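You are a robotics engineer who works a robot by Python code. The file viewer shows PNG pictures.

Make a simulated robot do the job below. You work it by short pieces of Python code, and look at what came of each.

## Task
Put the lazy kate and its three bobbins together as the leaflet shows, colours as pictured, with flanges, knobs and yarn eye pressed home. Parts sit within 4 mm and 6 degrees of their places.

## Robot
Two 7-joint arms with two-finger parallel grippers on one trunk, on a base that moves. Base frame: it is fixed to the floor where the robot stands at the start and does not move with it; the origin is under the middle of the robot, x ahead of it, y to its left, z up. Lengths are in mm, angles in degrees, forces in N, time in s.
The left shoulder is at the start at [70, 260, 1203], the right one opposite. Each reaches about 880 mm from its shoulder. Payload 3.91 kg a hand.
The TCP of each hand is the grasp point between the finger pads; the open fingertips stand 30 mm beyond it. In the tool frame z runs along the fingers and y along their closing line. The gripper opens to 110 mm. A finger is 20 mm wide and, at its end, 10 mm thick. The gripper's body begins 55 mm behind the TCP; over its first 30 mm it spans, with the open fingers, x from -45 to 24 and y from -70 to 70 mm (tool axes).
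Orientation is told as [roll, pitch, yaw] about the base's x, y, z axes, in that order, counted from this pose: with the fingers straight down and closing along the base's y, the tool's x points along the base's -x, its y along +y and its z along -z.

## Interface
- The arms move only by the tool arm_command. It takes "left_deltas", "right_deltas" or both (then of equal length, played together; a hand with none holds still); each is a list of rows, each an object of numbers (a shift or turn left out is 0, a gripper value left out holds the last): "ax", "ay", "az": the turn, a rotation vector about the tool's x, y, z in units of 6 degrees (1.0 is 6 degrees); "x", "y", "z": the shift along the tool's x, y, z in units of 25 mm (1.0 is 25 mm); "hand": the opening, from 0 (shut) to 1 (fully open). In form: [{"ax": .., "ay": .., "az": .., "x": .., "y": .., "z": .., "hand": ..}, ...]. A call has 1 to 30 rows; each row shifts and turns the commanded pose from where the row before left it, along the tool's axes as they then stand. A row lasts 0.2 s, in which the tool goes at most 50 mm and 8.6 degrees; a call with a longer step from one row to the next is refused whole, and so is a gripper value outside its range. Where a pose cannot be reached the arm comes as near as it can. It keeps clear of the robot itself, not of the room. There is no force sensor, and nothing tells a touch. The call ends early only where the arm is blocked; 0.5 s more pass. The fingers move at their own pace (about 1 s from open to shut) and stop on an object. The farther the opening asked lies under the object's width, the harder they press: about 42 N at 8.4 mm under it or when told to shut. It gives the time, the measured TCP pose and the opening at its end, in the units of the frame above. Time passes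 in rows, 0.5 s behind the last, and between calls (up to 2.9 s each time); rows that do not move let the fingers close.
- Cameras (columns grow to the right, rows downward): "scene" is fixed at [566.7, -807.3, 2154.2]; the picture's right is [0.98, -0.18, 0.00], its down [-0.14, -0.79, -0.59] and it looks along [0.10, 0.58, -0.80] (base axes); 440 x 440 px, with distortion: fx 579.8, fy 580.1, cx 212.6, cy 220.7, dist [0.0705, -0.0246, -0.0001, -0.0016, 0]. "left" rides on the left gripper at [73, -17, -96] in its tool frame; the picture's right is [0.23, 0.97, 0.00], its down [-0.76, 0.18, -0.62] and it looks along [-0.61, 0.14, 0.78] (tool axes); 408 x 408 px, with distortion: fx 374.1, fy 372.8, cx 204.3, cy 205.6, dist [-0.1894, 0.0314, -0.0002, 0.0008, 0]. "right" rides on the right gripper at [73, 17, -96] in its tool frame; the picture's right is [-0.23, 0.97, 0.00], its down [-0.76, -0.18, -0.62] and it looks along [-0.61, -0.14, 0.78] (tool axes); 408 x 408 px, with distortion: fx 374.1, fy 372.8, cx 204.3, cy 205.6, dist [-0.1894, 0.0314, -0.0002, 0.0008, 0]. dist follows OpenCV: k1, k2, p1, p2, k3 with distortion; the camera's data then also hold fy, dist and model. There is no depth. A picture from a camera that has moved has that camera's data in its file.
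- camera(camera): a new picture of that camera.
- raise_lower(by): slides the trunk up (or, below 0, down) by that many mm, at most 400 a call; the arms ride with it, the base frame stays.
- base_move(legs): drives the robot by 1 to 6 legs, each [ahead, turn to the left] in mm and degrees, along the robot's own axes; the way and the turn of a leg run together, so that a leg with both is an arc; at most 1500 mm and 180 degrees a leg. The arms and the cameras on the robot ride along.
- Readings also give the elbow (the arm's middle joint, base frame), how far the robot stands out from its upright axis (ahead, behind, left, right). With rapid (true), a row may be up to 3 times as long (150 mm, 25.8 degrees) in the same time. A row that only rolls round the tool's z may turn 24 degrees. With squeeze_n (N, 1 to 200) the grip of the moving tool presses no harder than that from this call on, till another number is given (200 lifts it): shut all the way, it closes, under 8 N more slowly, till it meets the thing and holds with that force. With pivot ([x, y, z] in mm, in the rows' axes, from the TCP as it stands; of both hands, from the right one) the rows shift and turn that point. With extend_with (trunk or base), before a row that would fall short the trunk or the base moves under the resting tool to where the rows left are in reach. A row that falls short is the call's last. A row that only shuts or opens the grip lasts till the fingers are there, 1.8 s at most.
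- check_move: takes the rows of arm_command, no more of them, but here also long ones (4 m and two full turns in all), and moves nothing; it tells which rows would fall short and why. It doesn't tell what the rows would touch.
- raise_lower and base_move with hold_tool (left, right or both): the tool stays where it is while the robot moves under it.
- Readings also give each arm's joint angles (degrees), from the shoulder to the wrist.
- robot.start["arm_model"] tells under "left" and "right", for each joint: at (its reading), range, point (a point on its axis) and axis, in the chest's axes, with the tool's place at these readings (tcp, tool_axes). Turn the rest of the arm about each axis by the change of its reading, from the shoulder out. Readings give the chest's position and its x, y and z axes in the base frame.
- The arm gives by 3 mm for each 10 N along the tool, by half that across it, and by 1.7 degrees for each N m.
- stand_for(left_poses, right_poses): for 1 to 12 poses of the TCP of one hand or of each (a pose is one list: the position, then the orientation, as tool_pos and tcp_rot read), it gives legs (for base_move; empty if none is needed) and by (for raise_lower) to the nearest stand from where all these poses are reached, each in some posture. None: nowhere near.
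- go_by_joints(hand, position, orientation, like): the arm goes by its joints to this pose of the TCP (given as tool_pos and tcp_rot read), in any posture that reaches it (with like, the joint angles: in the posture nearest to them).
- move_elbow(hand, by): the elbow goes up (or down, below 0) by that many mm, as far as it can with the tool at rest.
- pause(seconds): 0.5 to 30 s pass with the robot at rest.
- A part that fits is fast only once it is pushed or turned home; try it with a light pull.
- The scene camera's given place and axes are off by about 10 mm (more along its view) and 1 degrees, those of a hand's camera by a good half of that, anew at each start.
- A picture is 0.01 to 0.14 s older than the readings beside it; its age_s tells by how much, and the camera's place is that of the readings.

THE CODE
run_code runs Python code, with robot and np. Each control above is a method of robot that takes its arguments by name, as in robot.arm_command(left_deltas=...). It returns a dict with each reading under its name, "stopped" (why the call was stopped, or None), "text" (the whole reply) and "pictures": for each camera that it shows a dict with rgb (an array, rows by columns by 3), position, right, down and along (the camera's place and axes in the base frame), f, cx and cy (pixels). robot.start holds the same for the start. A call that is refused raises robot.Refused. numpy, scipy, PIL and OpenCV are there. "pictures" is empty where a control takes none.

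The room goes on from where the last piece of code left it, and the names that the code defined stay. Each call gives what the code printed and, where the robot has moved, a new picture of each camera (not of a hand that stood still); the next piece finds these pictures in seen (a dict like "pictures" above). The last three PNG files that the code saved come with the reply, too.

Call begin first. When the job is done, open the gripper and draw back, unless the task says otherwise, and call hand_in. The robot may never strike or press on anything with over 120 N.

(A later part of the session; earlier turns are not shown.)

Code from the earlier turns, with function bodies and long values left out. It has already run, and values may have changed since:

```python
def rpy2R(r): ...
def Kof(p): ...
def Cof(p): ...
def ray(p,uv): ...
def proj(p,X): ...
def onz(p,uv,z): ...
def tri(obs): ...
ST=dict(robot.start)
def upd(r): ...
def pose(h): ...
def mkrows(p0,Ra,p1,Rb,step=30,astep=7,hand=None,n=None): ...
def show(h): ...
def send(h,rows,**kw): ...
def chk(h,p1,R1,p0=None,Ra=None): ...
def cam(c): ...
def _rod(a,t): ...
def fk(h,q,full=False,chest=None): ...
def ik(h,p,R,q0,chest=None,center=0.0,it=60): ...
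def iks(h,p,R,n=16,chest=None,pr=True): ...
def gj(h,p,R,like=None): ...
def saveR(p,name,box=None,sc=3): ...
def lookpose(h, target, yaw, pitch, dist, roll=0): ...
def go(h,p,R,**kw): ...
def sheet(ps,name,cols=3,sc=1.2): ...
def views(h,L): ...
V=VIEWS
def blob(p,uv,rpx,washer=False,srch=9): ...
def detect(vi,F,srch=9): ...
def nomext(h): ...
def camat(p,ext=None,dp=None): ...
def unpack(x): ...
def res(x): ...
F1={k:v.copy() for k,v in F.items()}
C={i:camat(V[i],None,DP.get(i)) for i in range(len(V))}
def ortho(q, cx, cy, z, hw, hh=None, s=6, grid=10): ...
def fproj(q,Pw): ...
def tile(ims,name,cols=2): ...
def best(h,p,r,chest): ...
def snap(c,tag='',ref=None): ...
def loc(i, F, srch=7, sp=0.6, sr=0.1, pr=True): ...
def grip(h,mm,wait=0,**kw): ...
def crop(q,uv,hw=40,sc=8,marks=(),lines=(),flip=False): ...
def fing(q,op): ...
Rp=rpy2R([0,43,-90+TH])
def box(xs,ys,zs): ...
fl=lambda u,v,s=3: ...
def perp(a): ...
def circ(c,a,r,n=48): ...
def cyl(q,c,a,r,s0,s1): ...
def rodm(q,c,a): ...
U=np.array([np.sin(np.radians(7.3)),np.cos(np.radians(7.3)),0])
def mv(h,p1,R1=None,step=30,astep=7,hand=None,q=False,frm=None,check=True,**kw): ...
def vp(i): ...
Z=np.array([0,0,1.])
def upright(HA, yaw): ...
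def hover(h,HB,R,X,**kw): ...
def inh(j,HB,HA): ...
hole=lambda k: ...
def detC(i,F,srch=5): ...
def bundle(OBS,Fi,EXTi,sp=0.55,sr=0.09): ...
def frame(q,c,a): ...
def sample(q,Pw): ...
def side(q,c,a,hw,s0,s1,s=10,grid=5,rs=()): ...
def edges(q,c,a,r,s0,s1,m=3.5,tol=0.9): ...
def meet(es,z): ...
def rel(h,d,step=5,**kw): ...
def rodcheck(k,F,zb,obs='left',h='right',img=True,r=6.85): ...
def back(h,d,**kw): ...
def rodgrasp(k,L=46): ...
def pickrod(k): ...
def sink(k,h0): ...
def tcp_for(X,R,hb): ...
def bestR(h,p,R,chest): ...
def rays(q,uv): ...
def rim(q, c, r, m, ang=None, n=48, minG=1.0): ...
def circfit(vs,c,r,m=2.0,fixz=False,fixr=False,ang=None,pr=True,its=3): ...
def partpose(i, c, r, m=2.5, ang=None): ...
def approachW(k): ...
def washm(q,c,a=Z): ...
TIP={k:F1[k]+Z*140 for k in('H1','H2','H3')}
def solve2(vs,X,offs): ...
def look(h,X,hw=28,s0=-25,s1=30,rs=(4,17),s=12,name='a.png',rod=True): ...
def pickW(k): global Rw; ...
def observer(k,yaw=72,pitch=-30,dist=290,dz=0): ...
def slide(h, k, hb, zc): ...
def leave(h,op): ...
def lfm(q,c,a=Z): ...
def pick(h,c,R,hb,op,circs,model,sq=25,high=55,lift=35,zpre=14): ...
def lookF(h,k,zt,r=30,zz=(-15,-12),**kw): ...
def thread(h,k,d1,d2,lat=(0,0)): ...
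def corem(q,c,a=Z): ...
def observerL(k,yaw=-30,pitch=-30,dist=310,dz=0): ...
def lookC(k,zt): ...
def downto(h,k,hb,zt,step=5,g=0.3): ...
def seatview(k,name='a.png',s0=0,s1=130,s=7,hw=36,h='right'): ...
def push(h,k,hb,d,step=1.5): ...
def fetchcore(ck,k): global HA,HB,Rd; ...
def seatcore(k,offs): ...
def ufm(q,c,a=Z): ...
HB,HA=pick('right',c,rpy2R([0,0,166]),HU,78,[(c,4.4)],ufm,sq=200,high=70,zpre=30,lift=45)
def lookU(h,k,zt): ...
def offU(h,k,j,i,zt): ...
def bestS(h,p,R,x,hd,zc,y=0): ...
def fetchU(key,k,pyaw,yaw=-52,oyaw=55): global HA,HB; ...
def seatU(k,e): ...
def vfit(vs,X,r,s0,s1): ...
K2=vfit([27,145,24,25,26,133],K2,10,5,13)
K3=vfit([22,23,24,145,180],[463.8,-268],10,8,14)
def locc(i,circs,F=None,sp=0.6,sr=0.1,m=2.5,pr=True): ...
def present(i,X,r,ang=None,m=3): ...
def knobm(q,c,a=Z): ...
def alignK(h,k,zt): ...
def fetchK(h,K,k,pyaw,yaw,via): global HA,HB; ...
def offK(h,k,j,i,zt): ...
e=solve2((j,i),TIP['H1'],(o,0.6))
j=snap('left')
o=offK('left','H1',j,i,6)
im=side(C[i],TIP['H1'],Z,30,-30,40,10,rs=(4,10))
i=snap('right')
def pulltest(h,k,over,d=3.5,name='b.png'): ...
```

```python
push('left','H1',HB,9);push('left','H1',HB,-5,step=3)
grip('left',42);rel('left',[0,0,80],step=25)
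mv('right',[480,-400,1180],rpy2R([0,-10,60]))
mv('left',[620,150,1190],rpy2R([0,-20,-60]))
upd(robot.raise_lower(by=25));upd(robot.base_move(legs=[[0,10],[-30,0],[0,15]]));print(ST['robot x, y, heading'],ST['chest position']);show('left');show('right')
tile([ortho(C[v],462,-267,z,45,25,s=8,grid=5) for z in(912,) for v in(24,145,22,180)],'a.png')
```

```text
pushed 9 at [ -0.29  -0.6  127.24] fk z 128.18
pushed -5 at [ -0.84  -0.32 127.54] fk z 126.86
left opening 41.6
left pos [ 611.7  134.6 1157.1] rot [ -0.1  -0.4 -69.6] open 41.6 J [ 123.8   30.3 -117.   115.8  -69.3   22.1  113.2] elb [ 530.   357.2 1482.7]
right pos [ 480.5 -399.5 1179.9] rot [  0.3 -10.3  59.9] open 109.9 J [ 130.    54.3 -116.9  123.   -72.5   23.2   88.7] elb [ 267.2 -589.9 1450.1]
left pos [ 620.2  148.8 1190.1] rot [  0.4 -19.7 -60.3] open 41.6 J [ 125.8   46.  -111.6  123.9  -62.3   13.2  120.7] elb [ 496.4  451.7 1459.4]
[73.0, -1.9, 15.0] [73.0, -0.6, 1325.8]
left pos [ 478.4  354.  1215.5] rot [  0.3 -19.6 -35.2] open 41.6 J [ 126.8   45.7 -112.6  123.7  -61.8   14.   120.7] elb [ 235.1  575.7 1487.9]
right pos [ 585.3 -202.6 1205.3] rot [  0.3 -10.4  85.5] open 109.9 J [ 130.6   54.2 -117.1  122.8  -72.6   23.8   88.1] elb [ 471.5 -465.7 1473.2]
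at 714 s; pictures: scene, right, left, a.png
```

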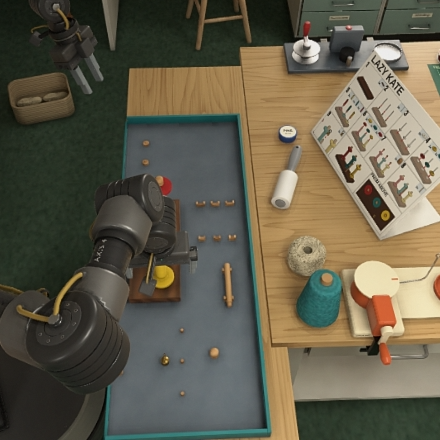

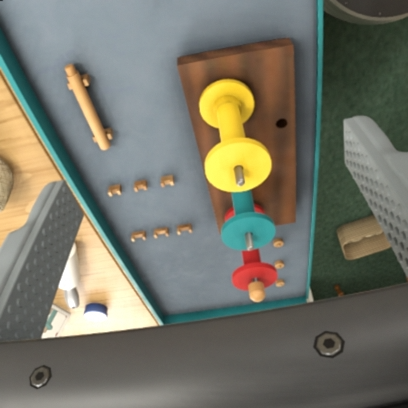

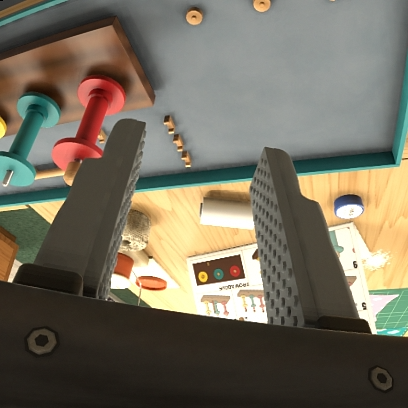

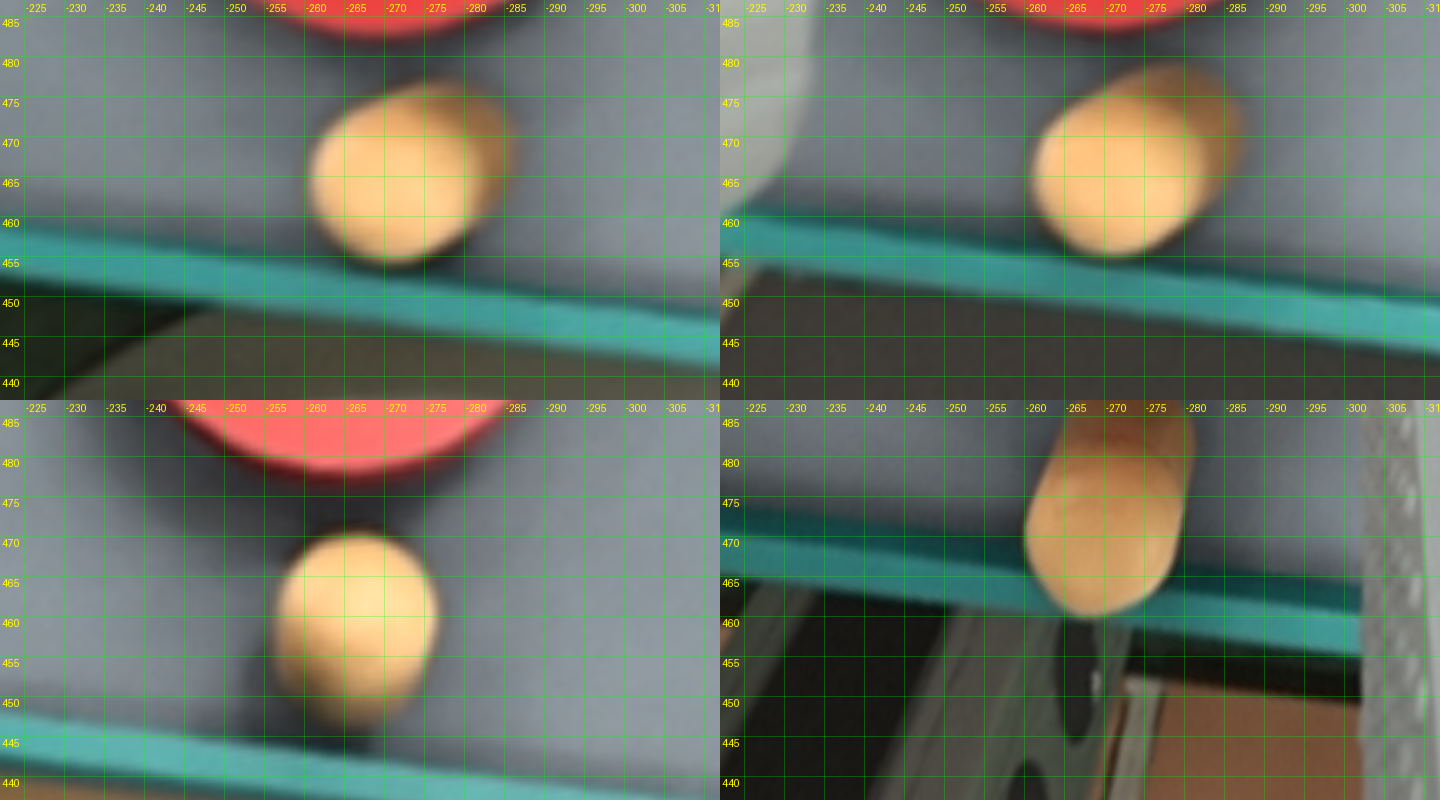

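```python
mv('right',[670,-265,1090],rpy2R([0,0,83]))
observerL('H2',yaw=-45,dz=-5,dist=320)
fetchK('right',K2,'H2',83,83,[660,-190,1135])
def lookK(h,k,zt):
    o='left' if h=='right' else 'right'
    j=snap(h);i=snap(o);r=offK(h,k,j,i,zt);tile([side(C[v],TIP[k],Z,22,-30,40,12,rs=(4,10)) for v in(j,i)],'a.png');return j,i,r
j,i,o=lookK('right','H2',12)
```

```text
right pos [ 668.8 -264.7 1091.2] rot [ 0.1  0.  83.1] open 109.9 J [ 115.6   49.7 -126.7  101.8  -70.5   12.6   71. ] elb [ 513.4 -433.4 1425.2]
left pos [ 464.9  132.3 1162.7] rot [  0.1 -30.  -45. ] open 109.6 J [ 115.6   18.5 -105.5  134.3  -51.   -12.1  145. ] elb [ 371.3  444.2 1478. ]
right pos [ 682.2 -264.6  989.1] rot [ 0.2  0.  83.1] open 42.4 J [ 101.5   47.9 -125.7   94.1  -62.6    5.8   67.2] elb [ 534.7 -415.9 1362.1]
right pos [ 681.2 -264.1  949.3] rot [-0.2  0.2 83. ] open 42.4 J [  96.1   46.9 -125.6   91.6  -58.9    3.    66.3] elb [ 542.5 -411.6 1334.6]
view 224 corr [ 0.47 -1.11 -0.19]
right pos [ 681.9 -264.1  921.8] rot [ 0.2 -0.3 83. ] open 42.4 J [  92.3   46.1 -125.3   88.6  -56.1    2.7   64.7] elb [ 545.9 -406.  1314.6]
off [ 0.17 -0.28  0.85]
right pos [ 681.5 -263.8  920.8] rot [ 0.2 -0.3 83. ] open 42.4 J [  92.2   46.1 -125.3   88.6  -56.     2.5   64.7] elb [ 544.  -409.4 1315.1]
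off [-0.6  -0.17 -0.29]
right opening 18.5
right pos [ 681.5 -263.4  965.2] rot [ 0.2 -0.4 83.1] open 18.5 J [  96.1   47.6 -123.9   91.6  -60.3    3.6   65.6] elb [ 539.3 -413.  1344.8]
[-0.24  0.   33.21] [-0.01  0.   -1.  ]
right pos [ 660.1 -189.5 1135. ] rot [-0.1  0.  82.9] open 18.5 J [ 116.3   41.9 -119.8  104.4  -74.    15.7   81.7] elb [ 536.1 -387.8 1455.8]
right pos [ 599.4   34.6 1123.8] rot [-0.1 -0.6 82.9] open 18.5 J [ 109.6   13.  -110.2   99.2  -71.1   16.1  107.6] elb [ 568.4 -194.5 1452.6]
right pos [ 601.    34.5 1102.3] rot [ 0.   0.2 82.9] open 18.5 J [ 109.9   11.9 -114.4   99.1  -67.3   16.1  108.3] elb [ 566.6 -188.  1446.9]
own knob 0.83 rod 0.27 (w 8.0); obs rod 0.67 (w 7.5), knob by pose -0.01
at 732 s; pictures: scene, right, left, c.png, a.png
```

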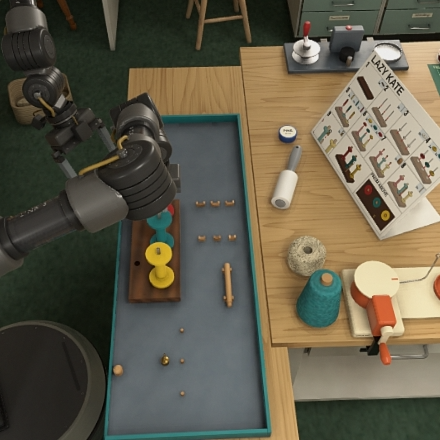

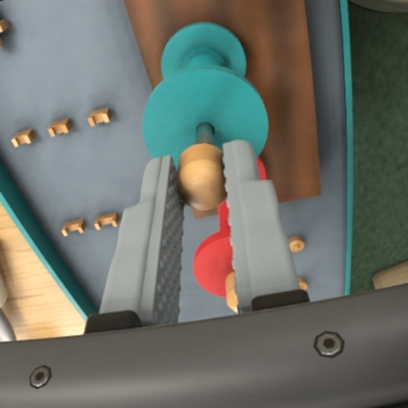

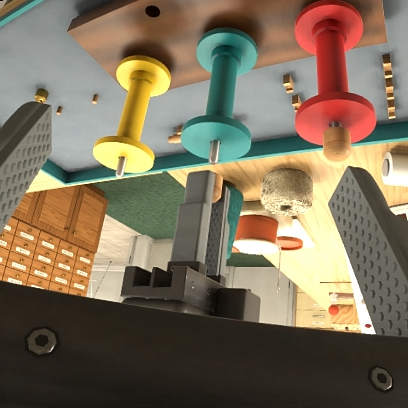

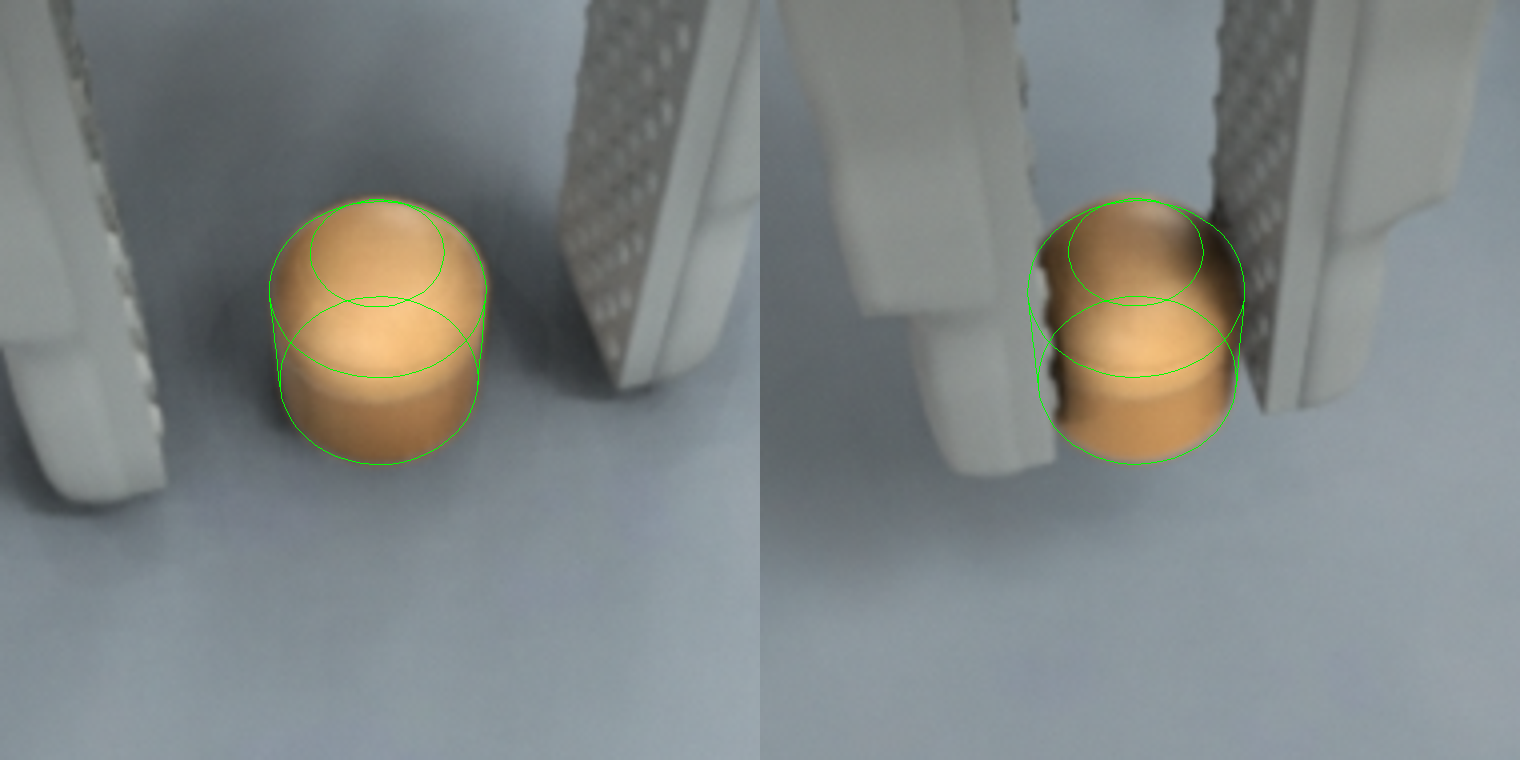

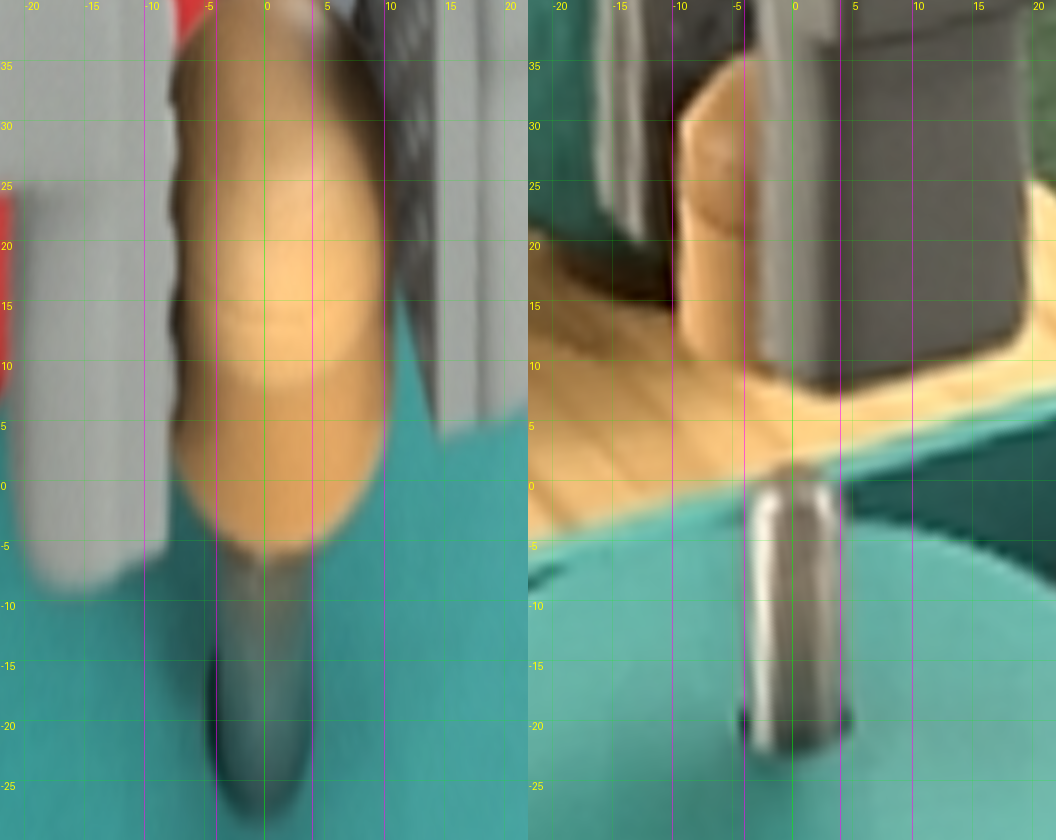

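```python
def seatK(h,k,e):
    rel(h,[-.85*e[0],-.85*e[1],-5],step=3);p0,Ra=pose(h);b=p0+Ra@HB-F1[k]
    b=push(h,k,HB,b[2]-134);assert b[2]<136.5
    b=push(h,k,HB,b[2]-128);b=push(h,k,HB,12);assert b[2]<130
    pulltest(h,k,12);push(h,k,HB,9);push(h,k,HB,-5,step=3)
    grip(h,42);rel(h,[0,0,80],step=25)
seatK('right','H2',solve2((j,i),TIP['H2'],(0.55,-0.25)))
mv('right',[540,-240,1120],rpy2R([0,0,130]))
mv('right',[470,-267,1020],rpy2R([0,0,172.7]))
observerL('H3',yaw=-45,dz=-5,dist=320)
fetchK('right',K3,'H3',172.7,95,[530,-250,1135])
j,i,o=lookK('right','H3',12)
```

```text
right pos [ 600.7   34.8 1096.9] rot [ 0.1  0.2 82.9] open 18.5 J [ 109.4   11.8 -114.6   98.9  -67.1   15.6  108.2] elb [ 569.1 -188.1 1441.6]
pushed 13.396717989105355 at [ -1.56   0.4  134.3 ] fk z 133.92
pushed 6.296667405118114 at [  0.35   1.21 128.5 ] fk z 129.27
pushed 12 at [ -2.3   1.4 126.7] fk z 125.71
pushed -12 at [ -0.44   1.27 126.9 ] fk z 126.45
pushed -3.5 at [ -0.79   1.4  130.6 ] fk z 130.49
pushed 9 at [ -1.68   0.99 126.8 ] fk z 126.37
pushed -5 at [ -0.65   0.21 127.1 ] fk z 127.51
right opening 41.5
right pos [ 600.2   34.6 1156.1] rot [ 0.  0. 83.] open 41.5 J [ 115.3   12.5 -111.3   99.   -70.9   22.   107.6] elb [ 552.8 -197.7 1477.1]
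right pos [ 538.9 -240.5 1120.8] rot [ -0.1   0.  130. ] open 41.5 J [ 123.4   55.  -122.6  134.6  -73.9   10.    50.6] elb [ 487.7 -464.7 1443.4]
right pos [ 469.9 -266.6 1020.7] rot [  0.    0.  172.8] open 41.5 J [ 108.4   59.3 -129.3  143.9  -68.4  -12.7   11.1] elb [ 492.1 -482.3 1378.5]
left pos [ 451.4   32.6 1160.7] rot [ -0.1 -29.9 -44.9] open 109.6 J [ 116.7    0.6 -102.7  129.5  -52.8  -15.1  158.8] elb [ 409.9  333.7 1495.2]
right pos [ 462.3 -267.7  989.9] rot [  0.   -0.1 172.7] open 41.5 J [  99.6   59.5 -127.5  141.7  -67.1  -19.2    9. ] elb [ 496.3 -484.2 1349.5]
right pos [ 463.5 -268.2  949.9] rot [  0.1   0.4 172.7] open 41.5 J [  88.4   59.4 -123.7  136.3  -64.8  -25.5    3.7] elb [ 495.5 -479.  1315.2]
view 232 corr [-0.74 -0.55  0.15]
right pos [ 462.7 -266.7  921. ] rot [  0.   -0.3 172.6] open 41.5 J [  83.2   58.3 -123.5  132.   -61.1  -27.7   -0.3] elb [ 496.3 -474.9 1294.7]
off [0.25 0.7  0.38]
right opening 18.4
right pos [ 460.9 -266.4  965.5] rot [  0.1  -0.3 172.8] open 18.4 J [  90.2   59.8 -122.   138.2  -67.5  -22.8    6.1] elb [ 494.3 -480.5 1322.9]
[-0.16  0.   33.88] [-0.01  0.   -1.  ]
right pos [ 531.7 -249.9 1136. ] rot [-0.3 -0.3 94.8] open 18.4 J [ 126.7   57.2 -121.9  136.2  -75.8   12.9   85.5] elb [ 471.6 -478.4 1446.3]
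right pos [ 585.7  -61.  1124.3] rot [ 0.1 -0.2 95.5] open 18.4 J [ 114.9   26.7 -115.5  115.1  -68.1   14.3   95.8] elb [ 559.7 -289.7 1462.7]
right pos [ 588.3  -65.8 1101.9] rot [ 0.5 -0.5 95. ] open 18.4 J [ 112.1   27.1 -116.4  114.1  -67.2   11.9   94.9] elb [ 562.9 -292.4 1447.4]
own knob 0.52 rod -1.73 (w 7.8); obs rod 0.15 (w 7.2), knob by pose 0.61
at 764 s; pictures: scene, right, left, b.png, c.png, a.png
```

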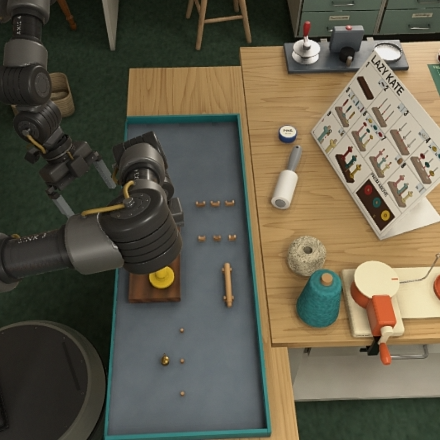

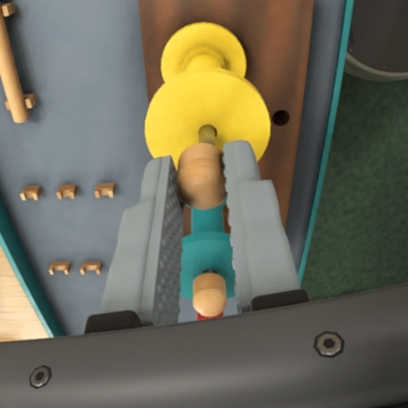

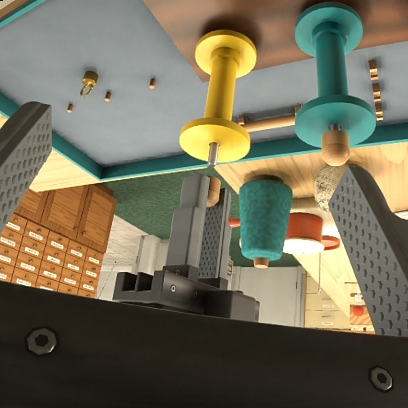

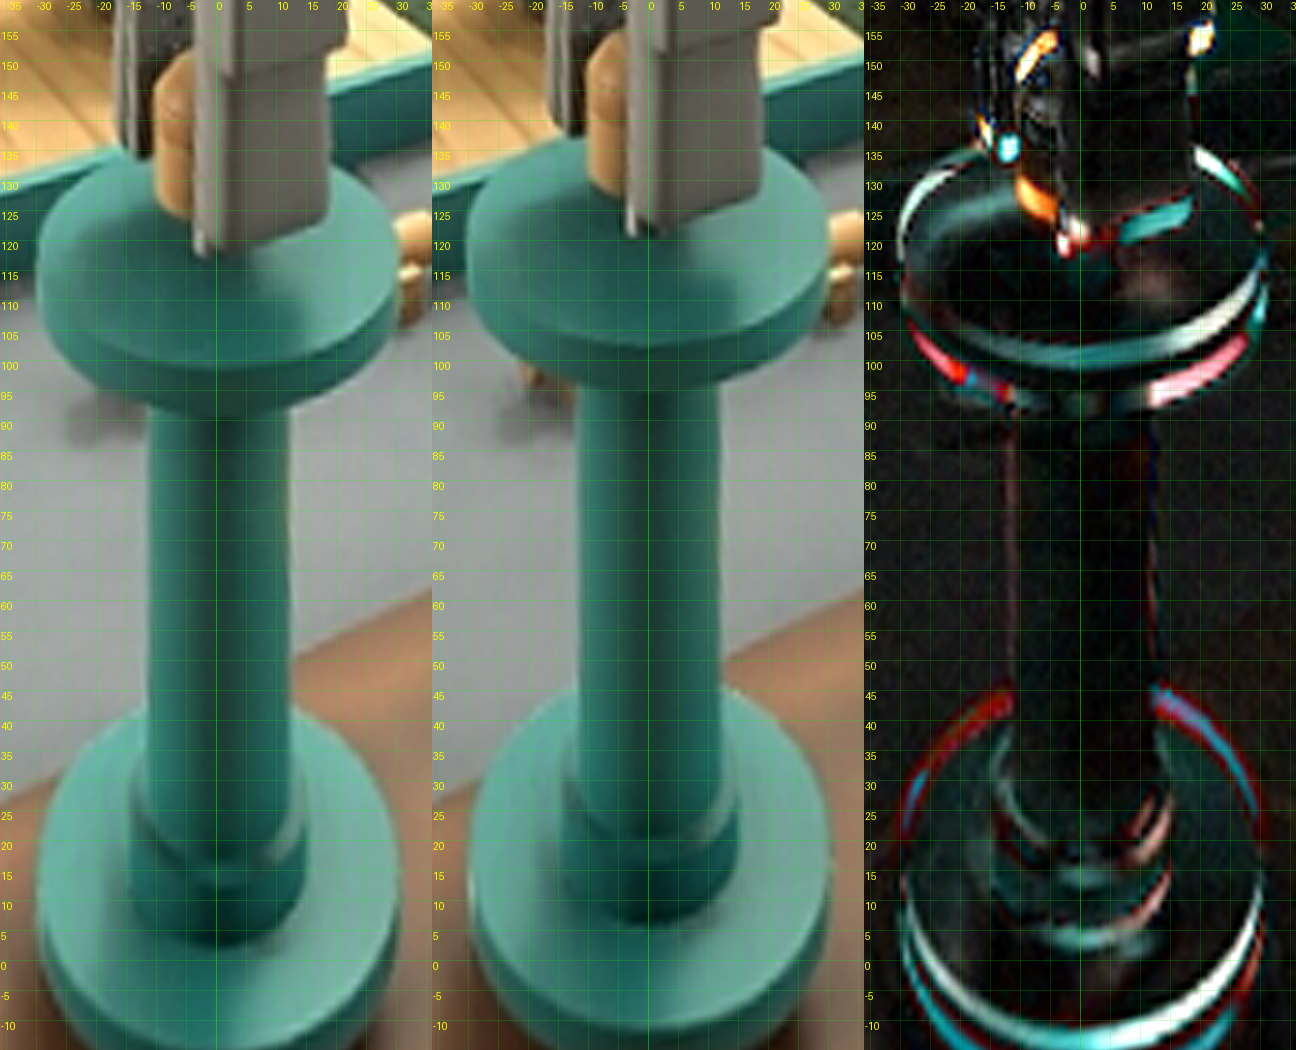

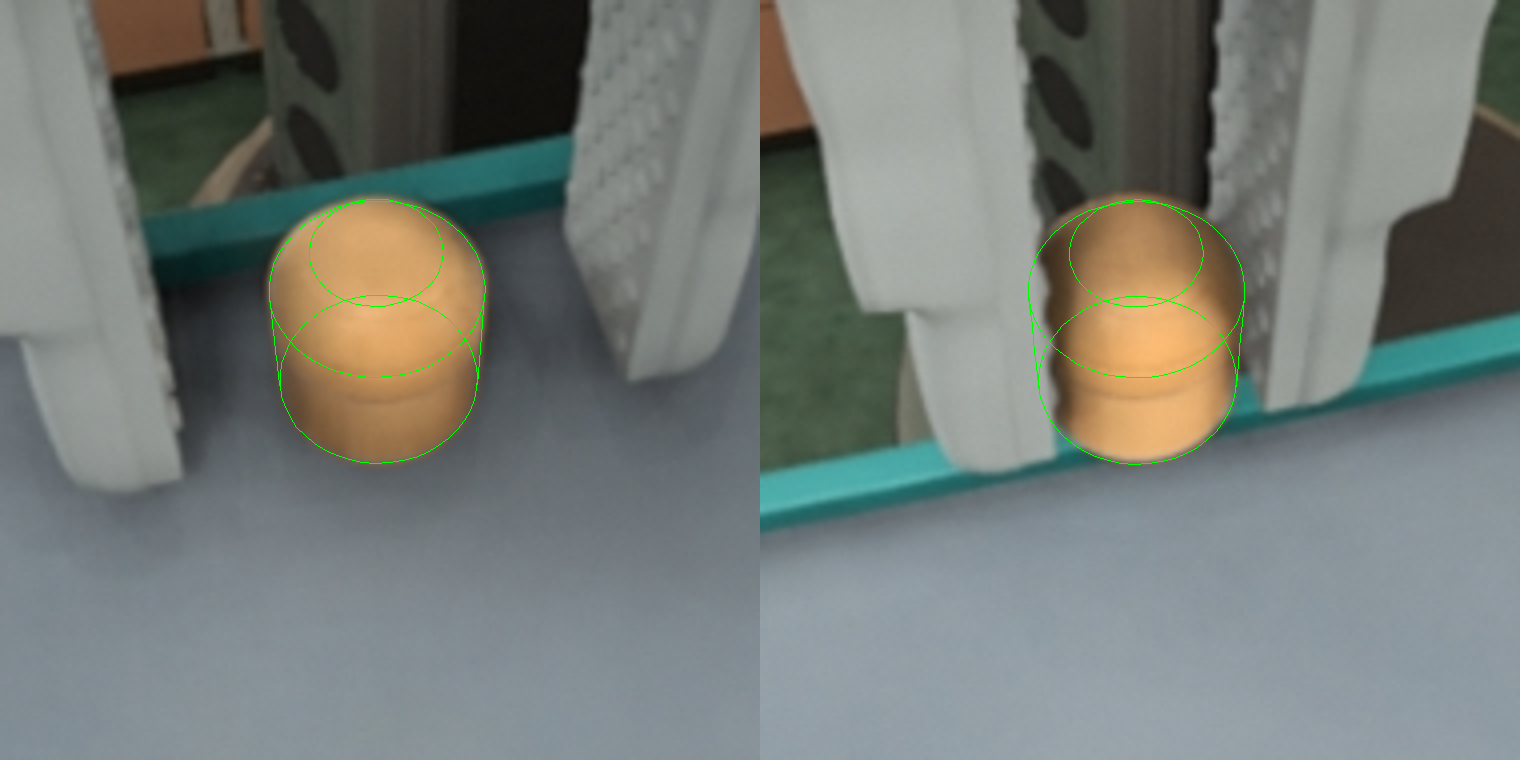

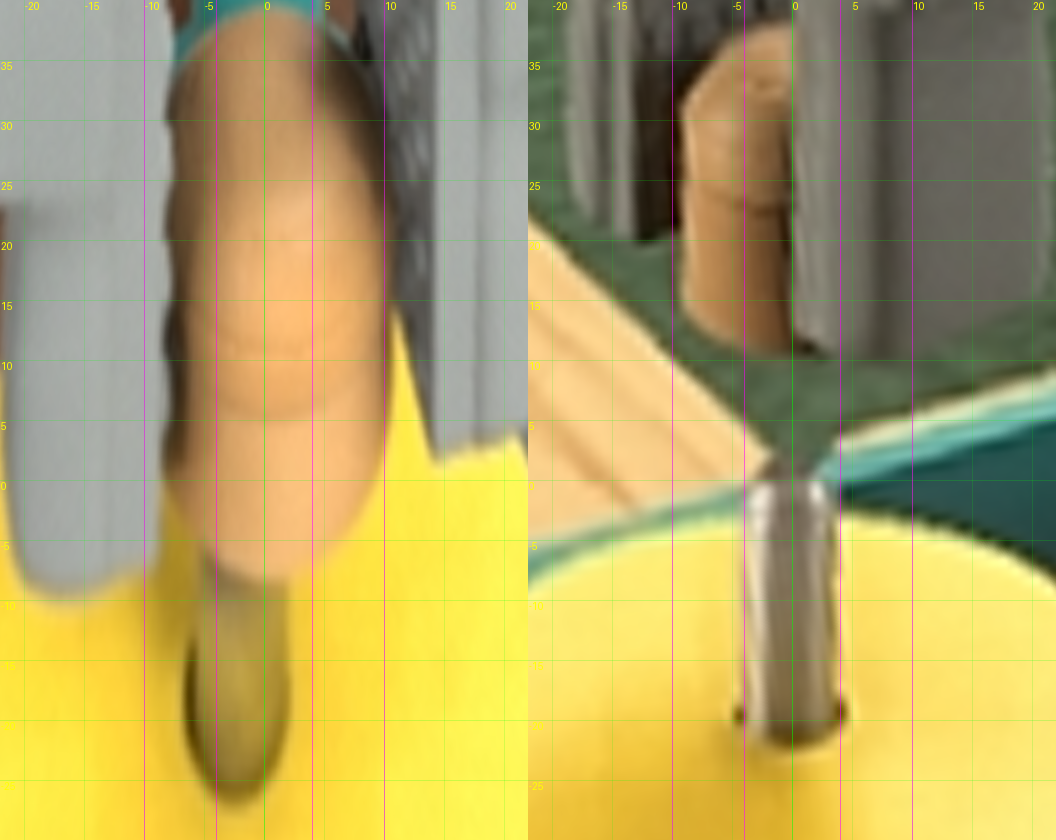

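```python
e=solve2((j,i),TIP['H3'],(2.25,1.0));print(e);rel('right',[-.85*e[0],-.85*e[1],-4],step=3)
j,i,o=lookK('right','H3',8)
```

```text
[ 1.94 -2.69]
right pos [ 587.5  -65.7 1098.3] rot [ 0.4 -0.6 95. ] open 18.4 J [ 112.3   26.6 -117.5  114.4  -65.9   11.6   95.5] elb [ 564.6 -290.5 1448.9]
own knob -0.20 rod -0.33 (w 8.0); obs rod -0.10 (w 7.2), knob by pose 0.92
at 765 s; pictures: scene, right, a.png
```

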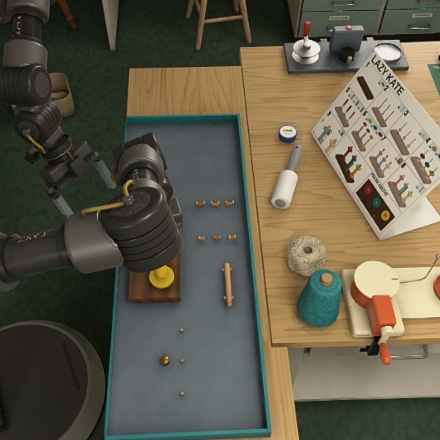

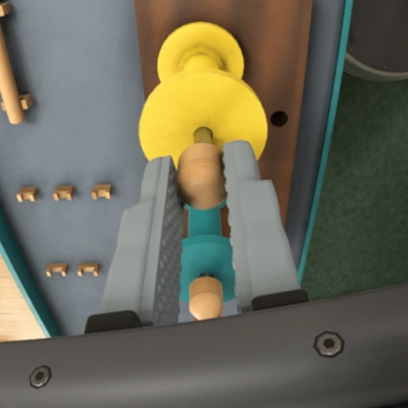

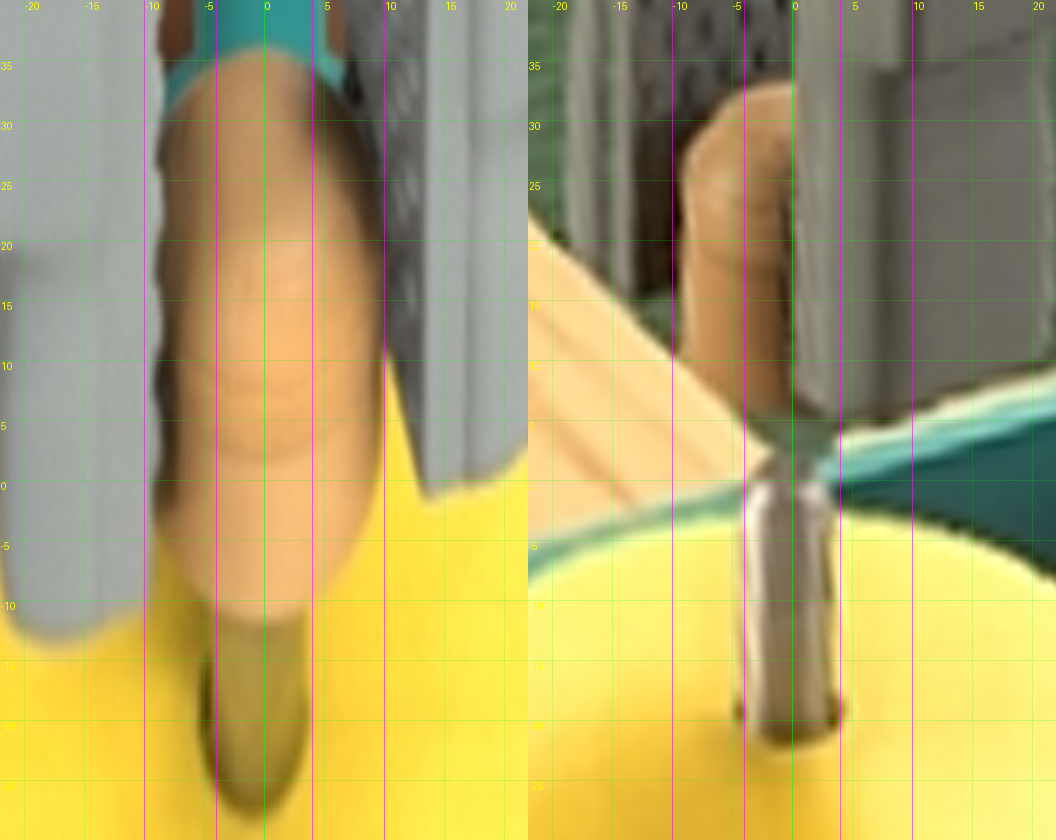

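```python
e=solve2((j,i),TIP['H3'],(0.2,1.1));print(e);rel('right',[-.9*e[0],-.9*e[1],-2],step=3)
j,i,o=lookK('right','H3',6)
```

```text
[ 0.02 -1.38]
right pos [ 587.7  -63.6 1097. ] rot [ 0.4 -0.6 95. ] open 18.4 J [ 112.1   26.4 -117.5  114.1  -65.9   11.5   95.5] elb [ 565.4 -288.  1449.7]
own knob -0.30 rod -0.33 (w 8.0); obs rod -0.10 (w 7.2), knob by pose -0.89
at 766 s; pictures: scene, a.png
```

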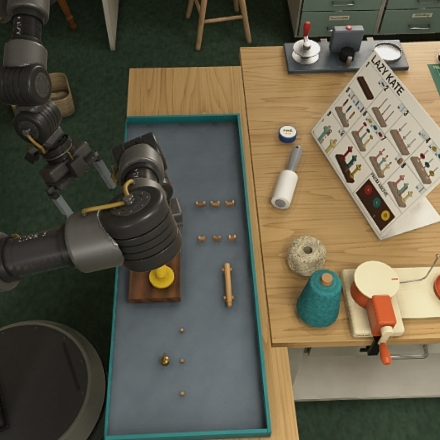

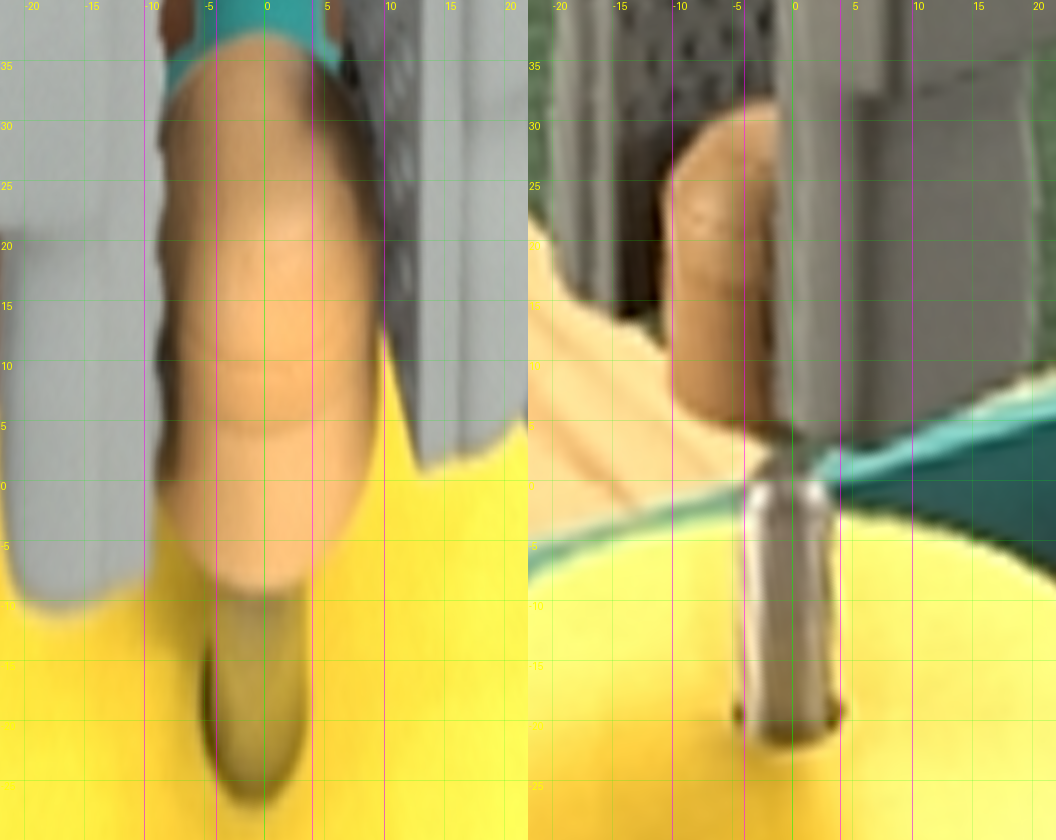

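```python
seatK('right','H3',np.zeros(2))
mv('left',[440,250,1180],rpy2R([0,-25,-40]))
mv('right',[690,-200,1160],rpy2R([0,0,120]))
mv('right',[740,-180,1100],rpy2R([0,15,175]))
mv('right',[748,-105,1010],Rp,hand=34/110)
j=snap('right')
PB=np.array([753.6,-35.0,901.8])
def postm(q,c,a): return cyl(q,c,a,7,0,112)+cyl(q,c,a,5.5,112,122)
tile([crop(C[v],fproj(C[v],PB-U*60),hw,sc,lines=postm(C[v],PB,-U)) for v,hw,sc in((j,130,3),(37,48,8),(27,65,6),(141,95,4))],'a.png')
```

```text
right pos [ 587.2  -63.  1091.6] rot [ 0.4 -0.6 95. ] open 18.4 J [ 111.4   26.3 -117.7  114.1  -65.7   10.8   95.5] elb [ 567.3 -286.1 1445.2]
pushed 7.4416171145138605 at [ -0.18   0.27 133.24] fk z 135.1
pushed 5.24077513069426 at [ -1.28   1.47 128.64] fk z 130.25
pushed 12 at [ -1.56   1.51 128.24] fk z 126.9
pushed -12 at [  0.79   0.35 128.34] fk z 129.38
pushed -3.5 at [ -1.8    1.39 131.84] fk z 132.4
pushed 9 at [ -0.84   0.63 127.14] fk z 125.96
pushed -5 at [ -0.5    0.79 127.24] fk z 127.85
right opening 41.9
right pos [ 586.8  -64.  1159.2] rot [ 0.2 -0.5 94.8] open 41.9 J [ 118.7   27.2 -113.8  114.6  -69.8   19.    95.7] elb [ 546.  -297.  1486.7]
left pos [ 438.1  250.9 1180.6] rot [ -0.1 -25.1 -40. ] open 109.6 J [ 120.1   37.5 -107.7  139.5  -55.5   -2.2  138. ] elb [ 289.2  541.1 1479.4]
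right pos [ 688.4 -199.6 1161.1] rot [ -0.3   0.1 119.9] open 41.9 J [ 122.3   38.9 -127.5   97.1  -71.    22.3   38.8] elb [ 529.1 -375.2 1479.4]
right pos [ 739.  -180.2 1097.8] rot [ -0.1  14.8 174.8] open 41.9 J [ 112.5   37.7 -125.    96.1  -63.8    1.   -13.3] elb [ 546.  -360.6 1433.1]
right pos [ 750.3 -105.2 1009.9] rot [  0.3  42.9 -97.1] open 33.5 J [  92.6   45.8 -123.5   83.3  -18.3   23.4 -108.8] elb [ 545.4 -404.4 1327.5]
at 788 s; pictures: scene, right, left, b.png, a.png
```

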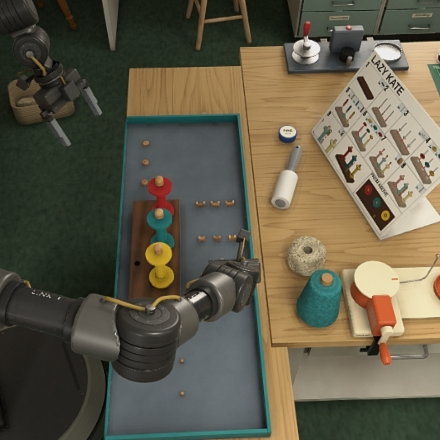

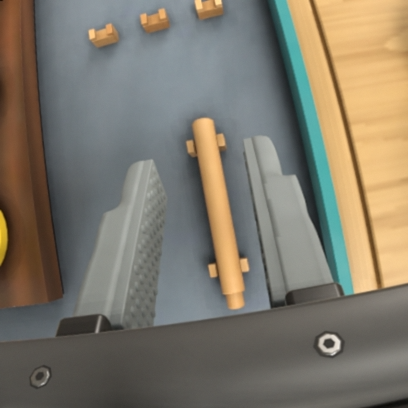

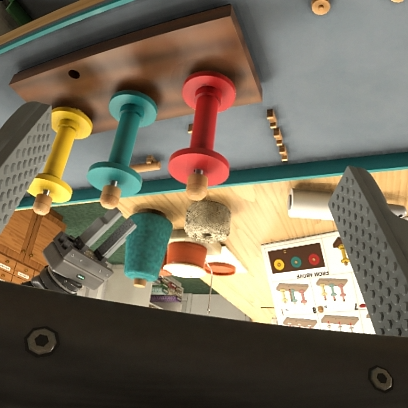

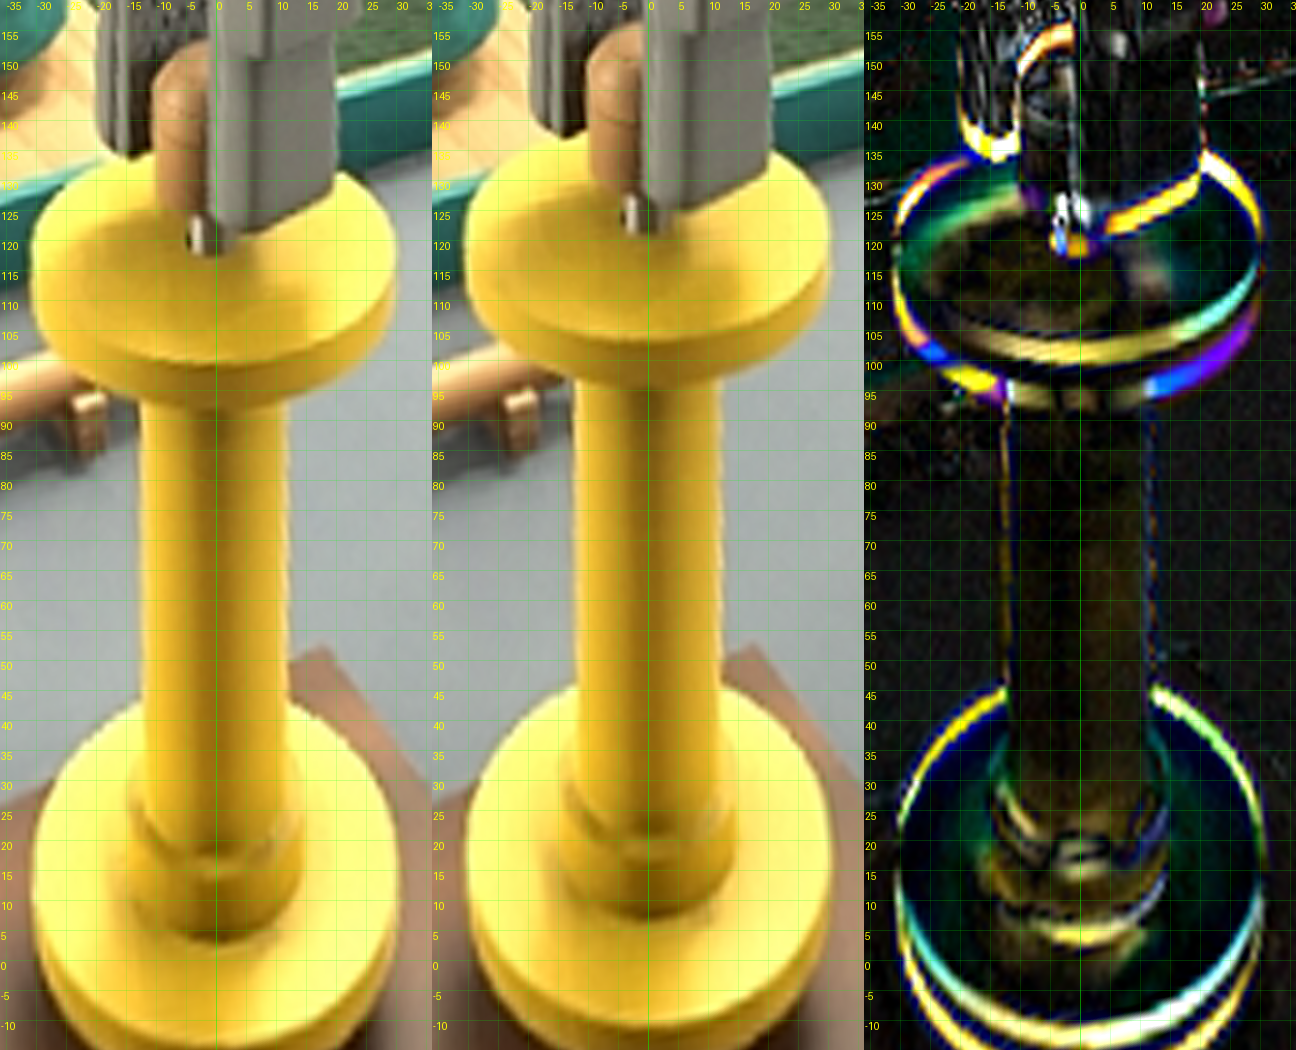

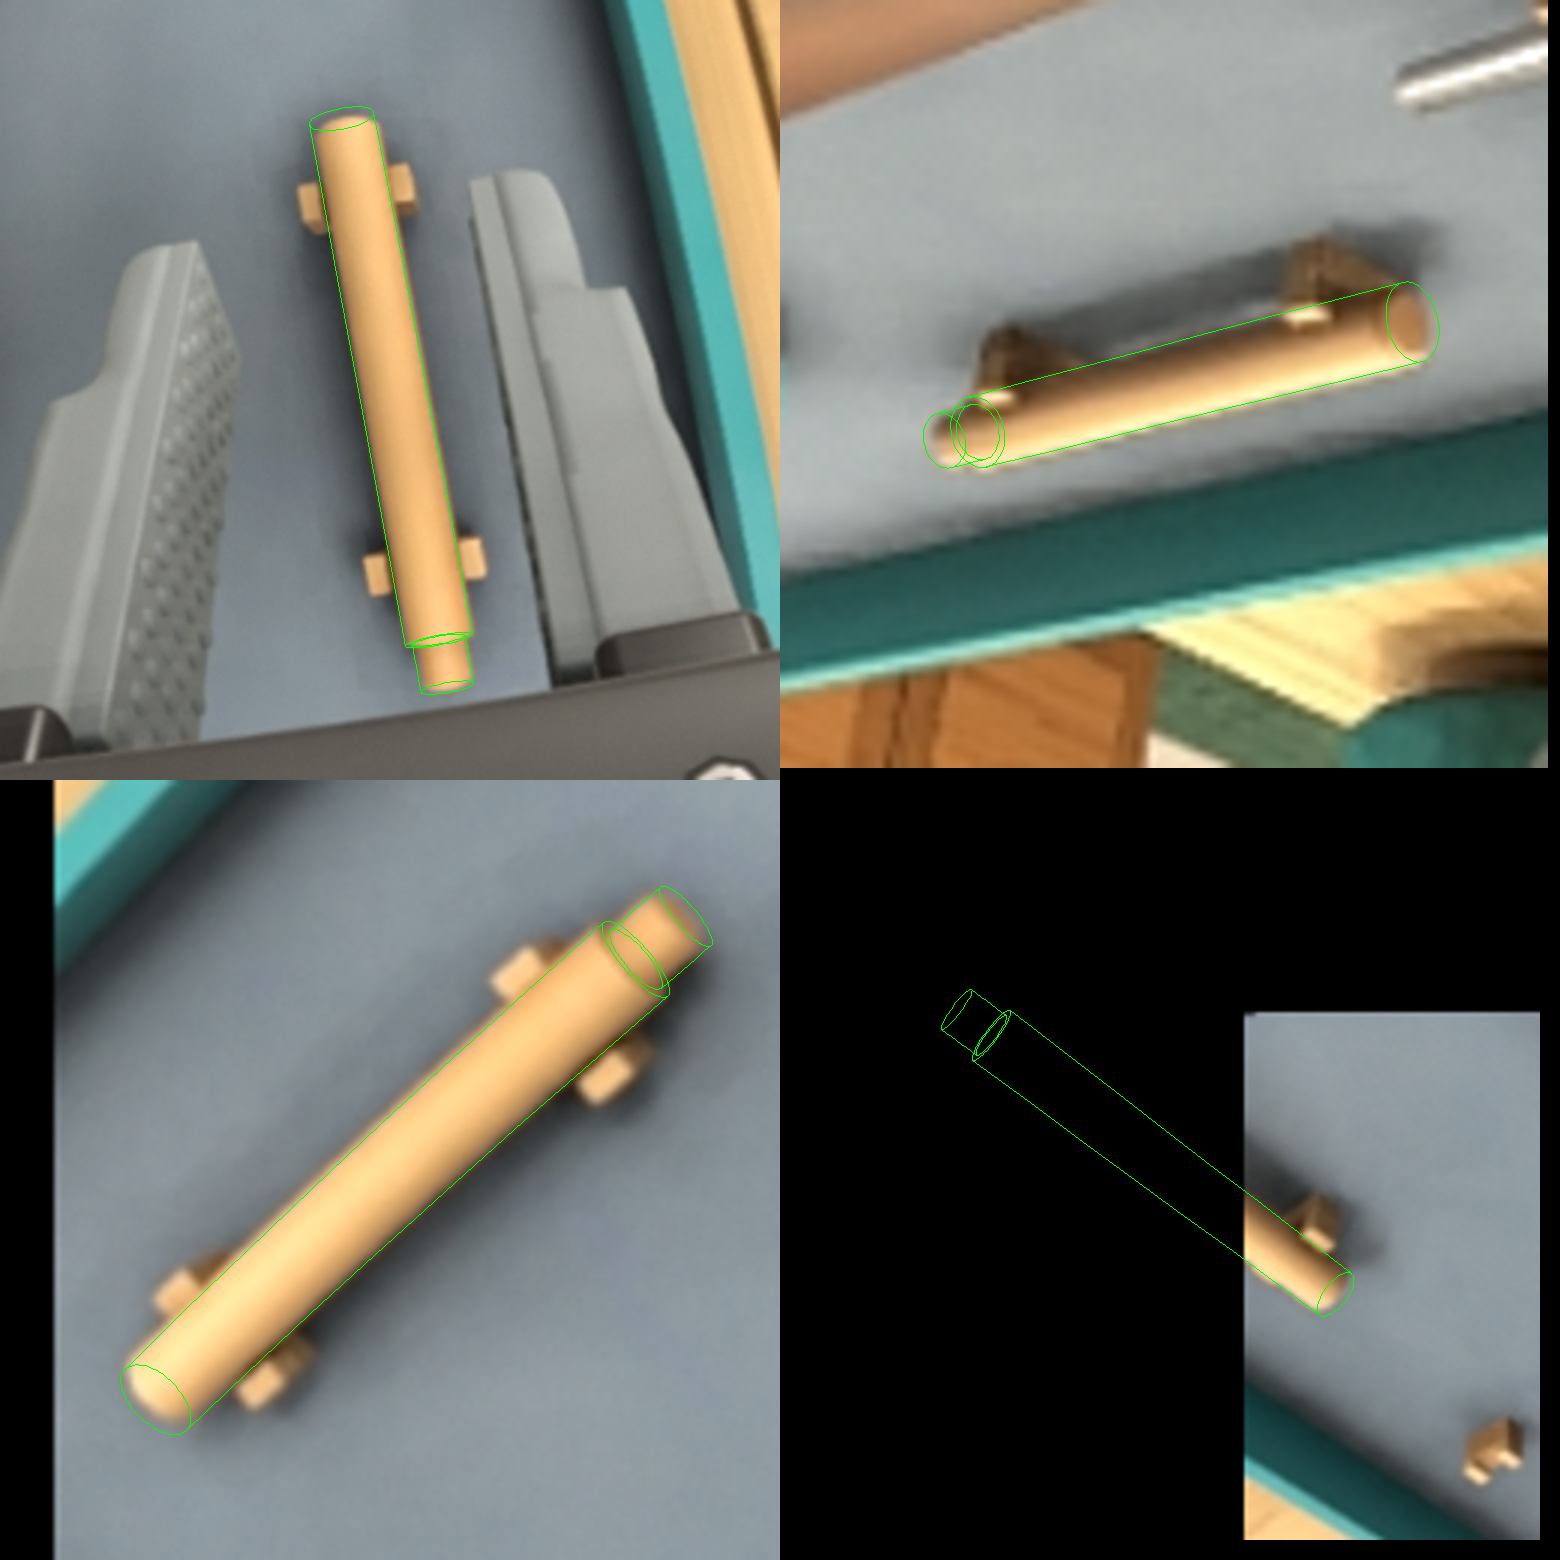

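```python
print(pose('right'),pose('left'),Rp,PB)
```

```text
(array([ 750.3, -105.2, 1009.9]), array([[ 0.09,  0.99,  0.09],
       [ 0.73, -0.13,  0.67],
       [ 0.68,  0.  , -0.73]])) (array([ 439.9,  250.9, 1178.7]), array([[-0.69,  0.64,  0.32],
       [ 0.58,  0.77, -0.27],
       [-0.42, -0.  , -0.91]])) [[ 0.09  0.99  0.09]
 [ 0.73 -0.13  0.68]
 [ 0.68 -0.   -0.73]] [753.6 -35.  901.8]
at 788 s; pictures: none, as the robot has not moved
```

```python
g=PB-U*50-24.8*Rp[:,2]
print(g, (g+Rp[:,2]*30), )
mv('right',g+Z*25,Rp,step=20)
i=snap('right')
im=crop(C[i],fproj(C[i],PB-U*50),150,3,lines=postm(C[i],PB,-U),flip=True)
tile([im],'a.png')
```

```text
[ 745.1  -101.37  919.94] [747.7  -81.08 898.  ]
right pos [ 744.7 -103.6  945.7] rot [ -0.4  43.  -97.7] open 33.5 J [  84.    43.  -123.    77.6  -13.4   23.  -111.2] elb [ 552.  -388.9 1281.4]
at 789 s; pictures: scene, right, a.png
```

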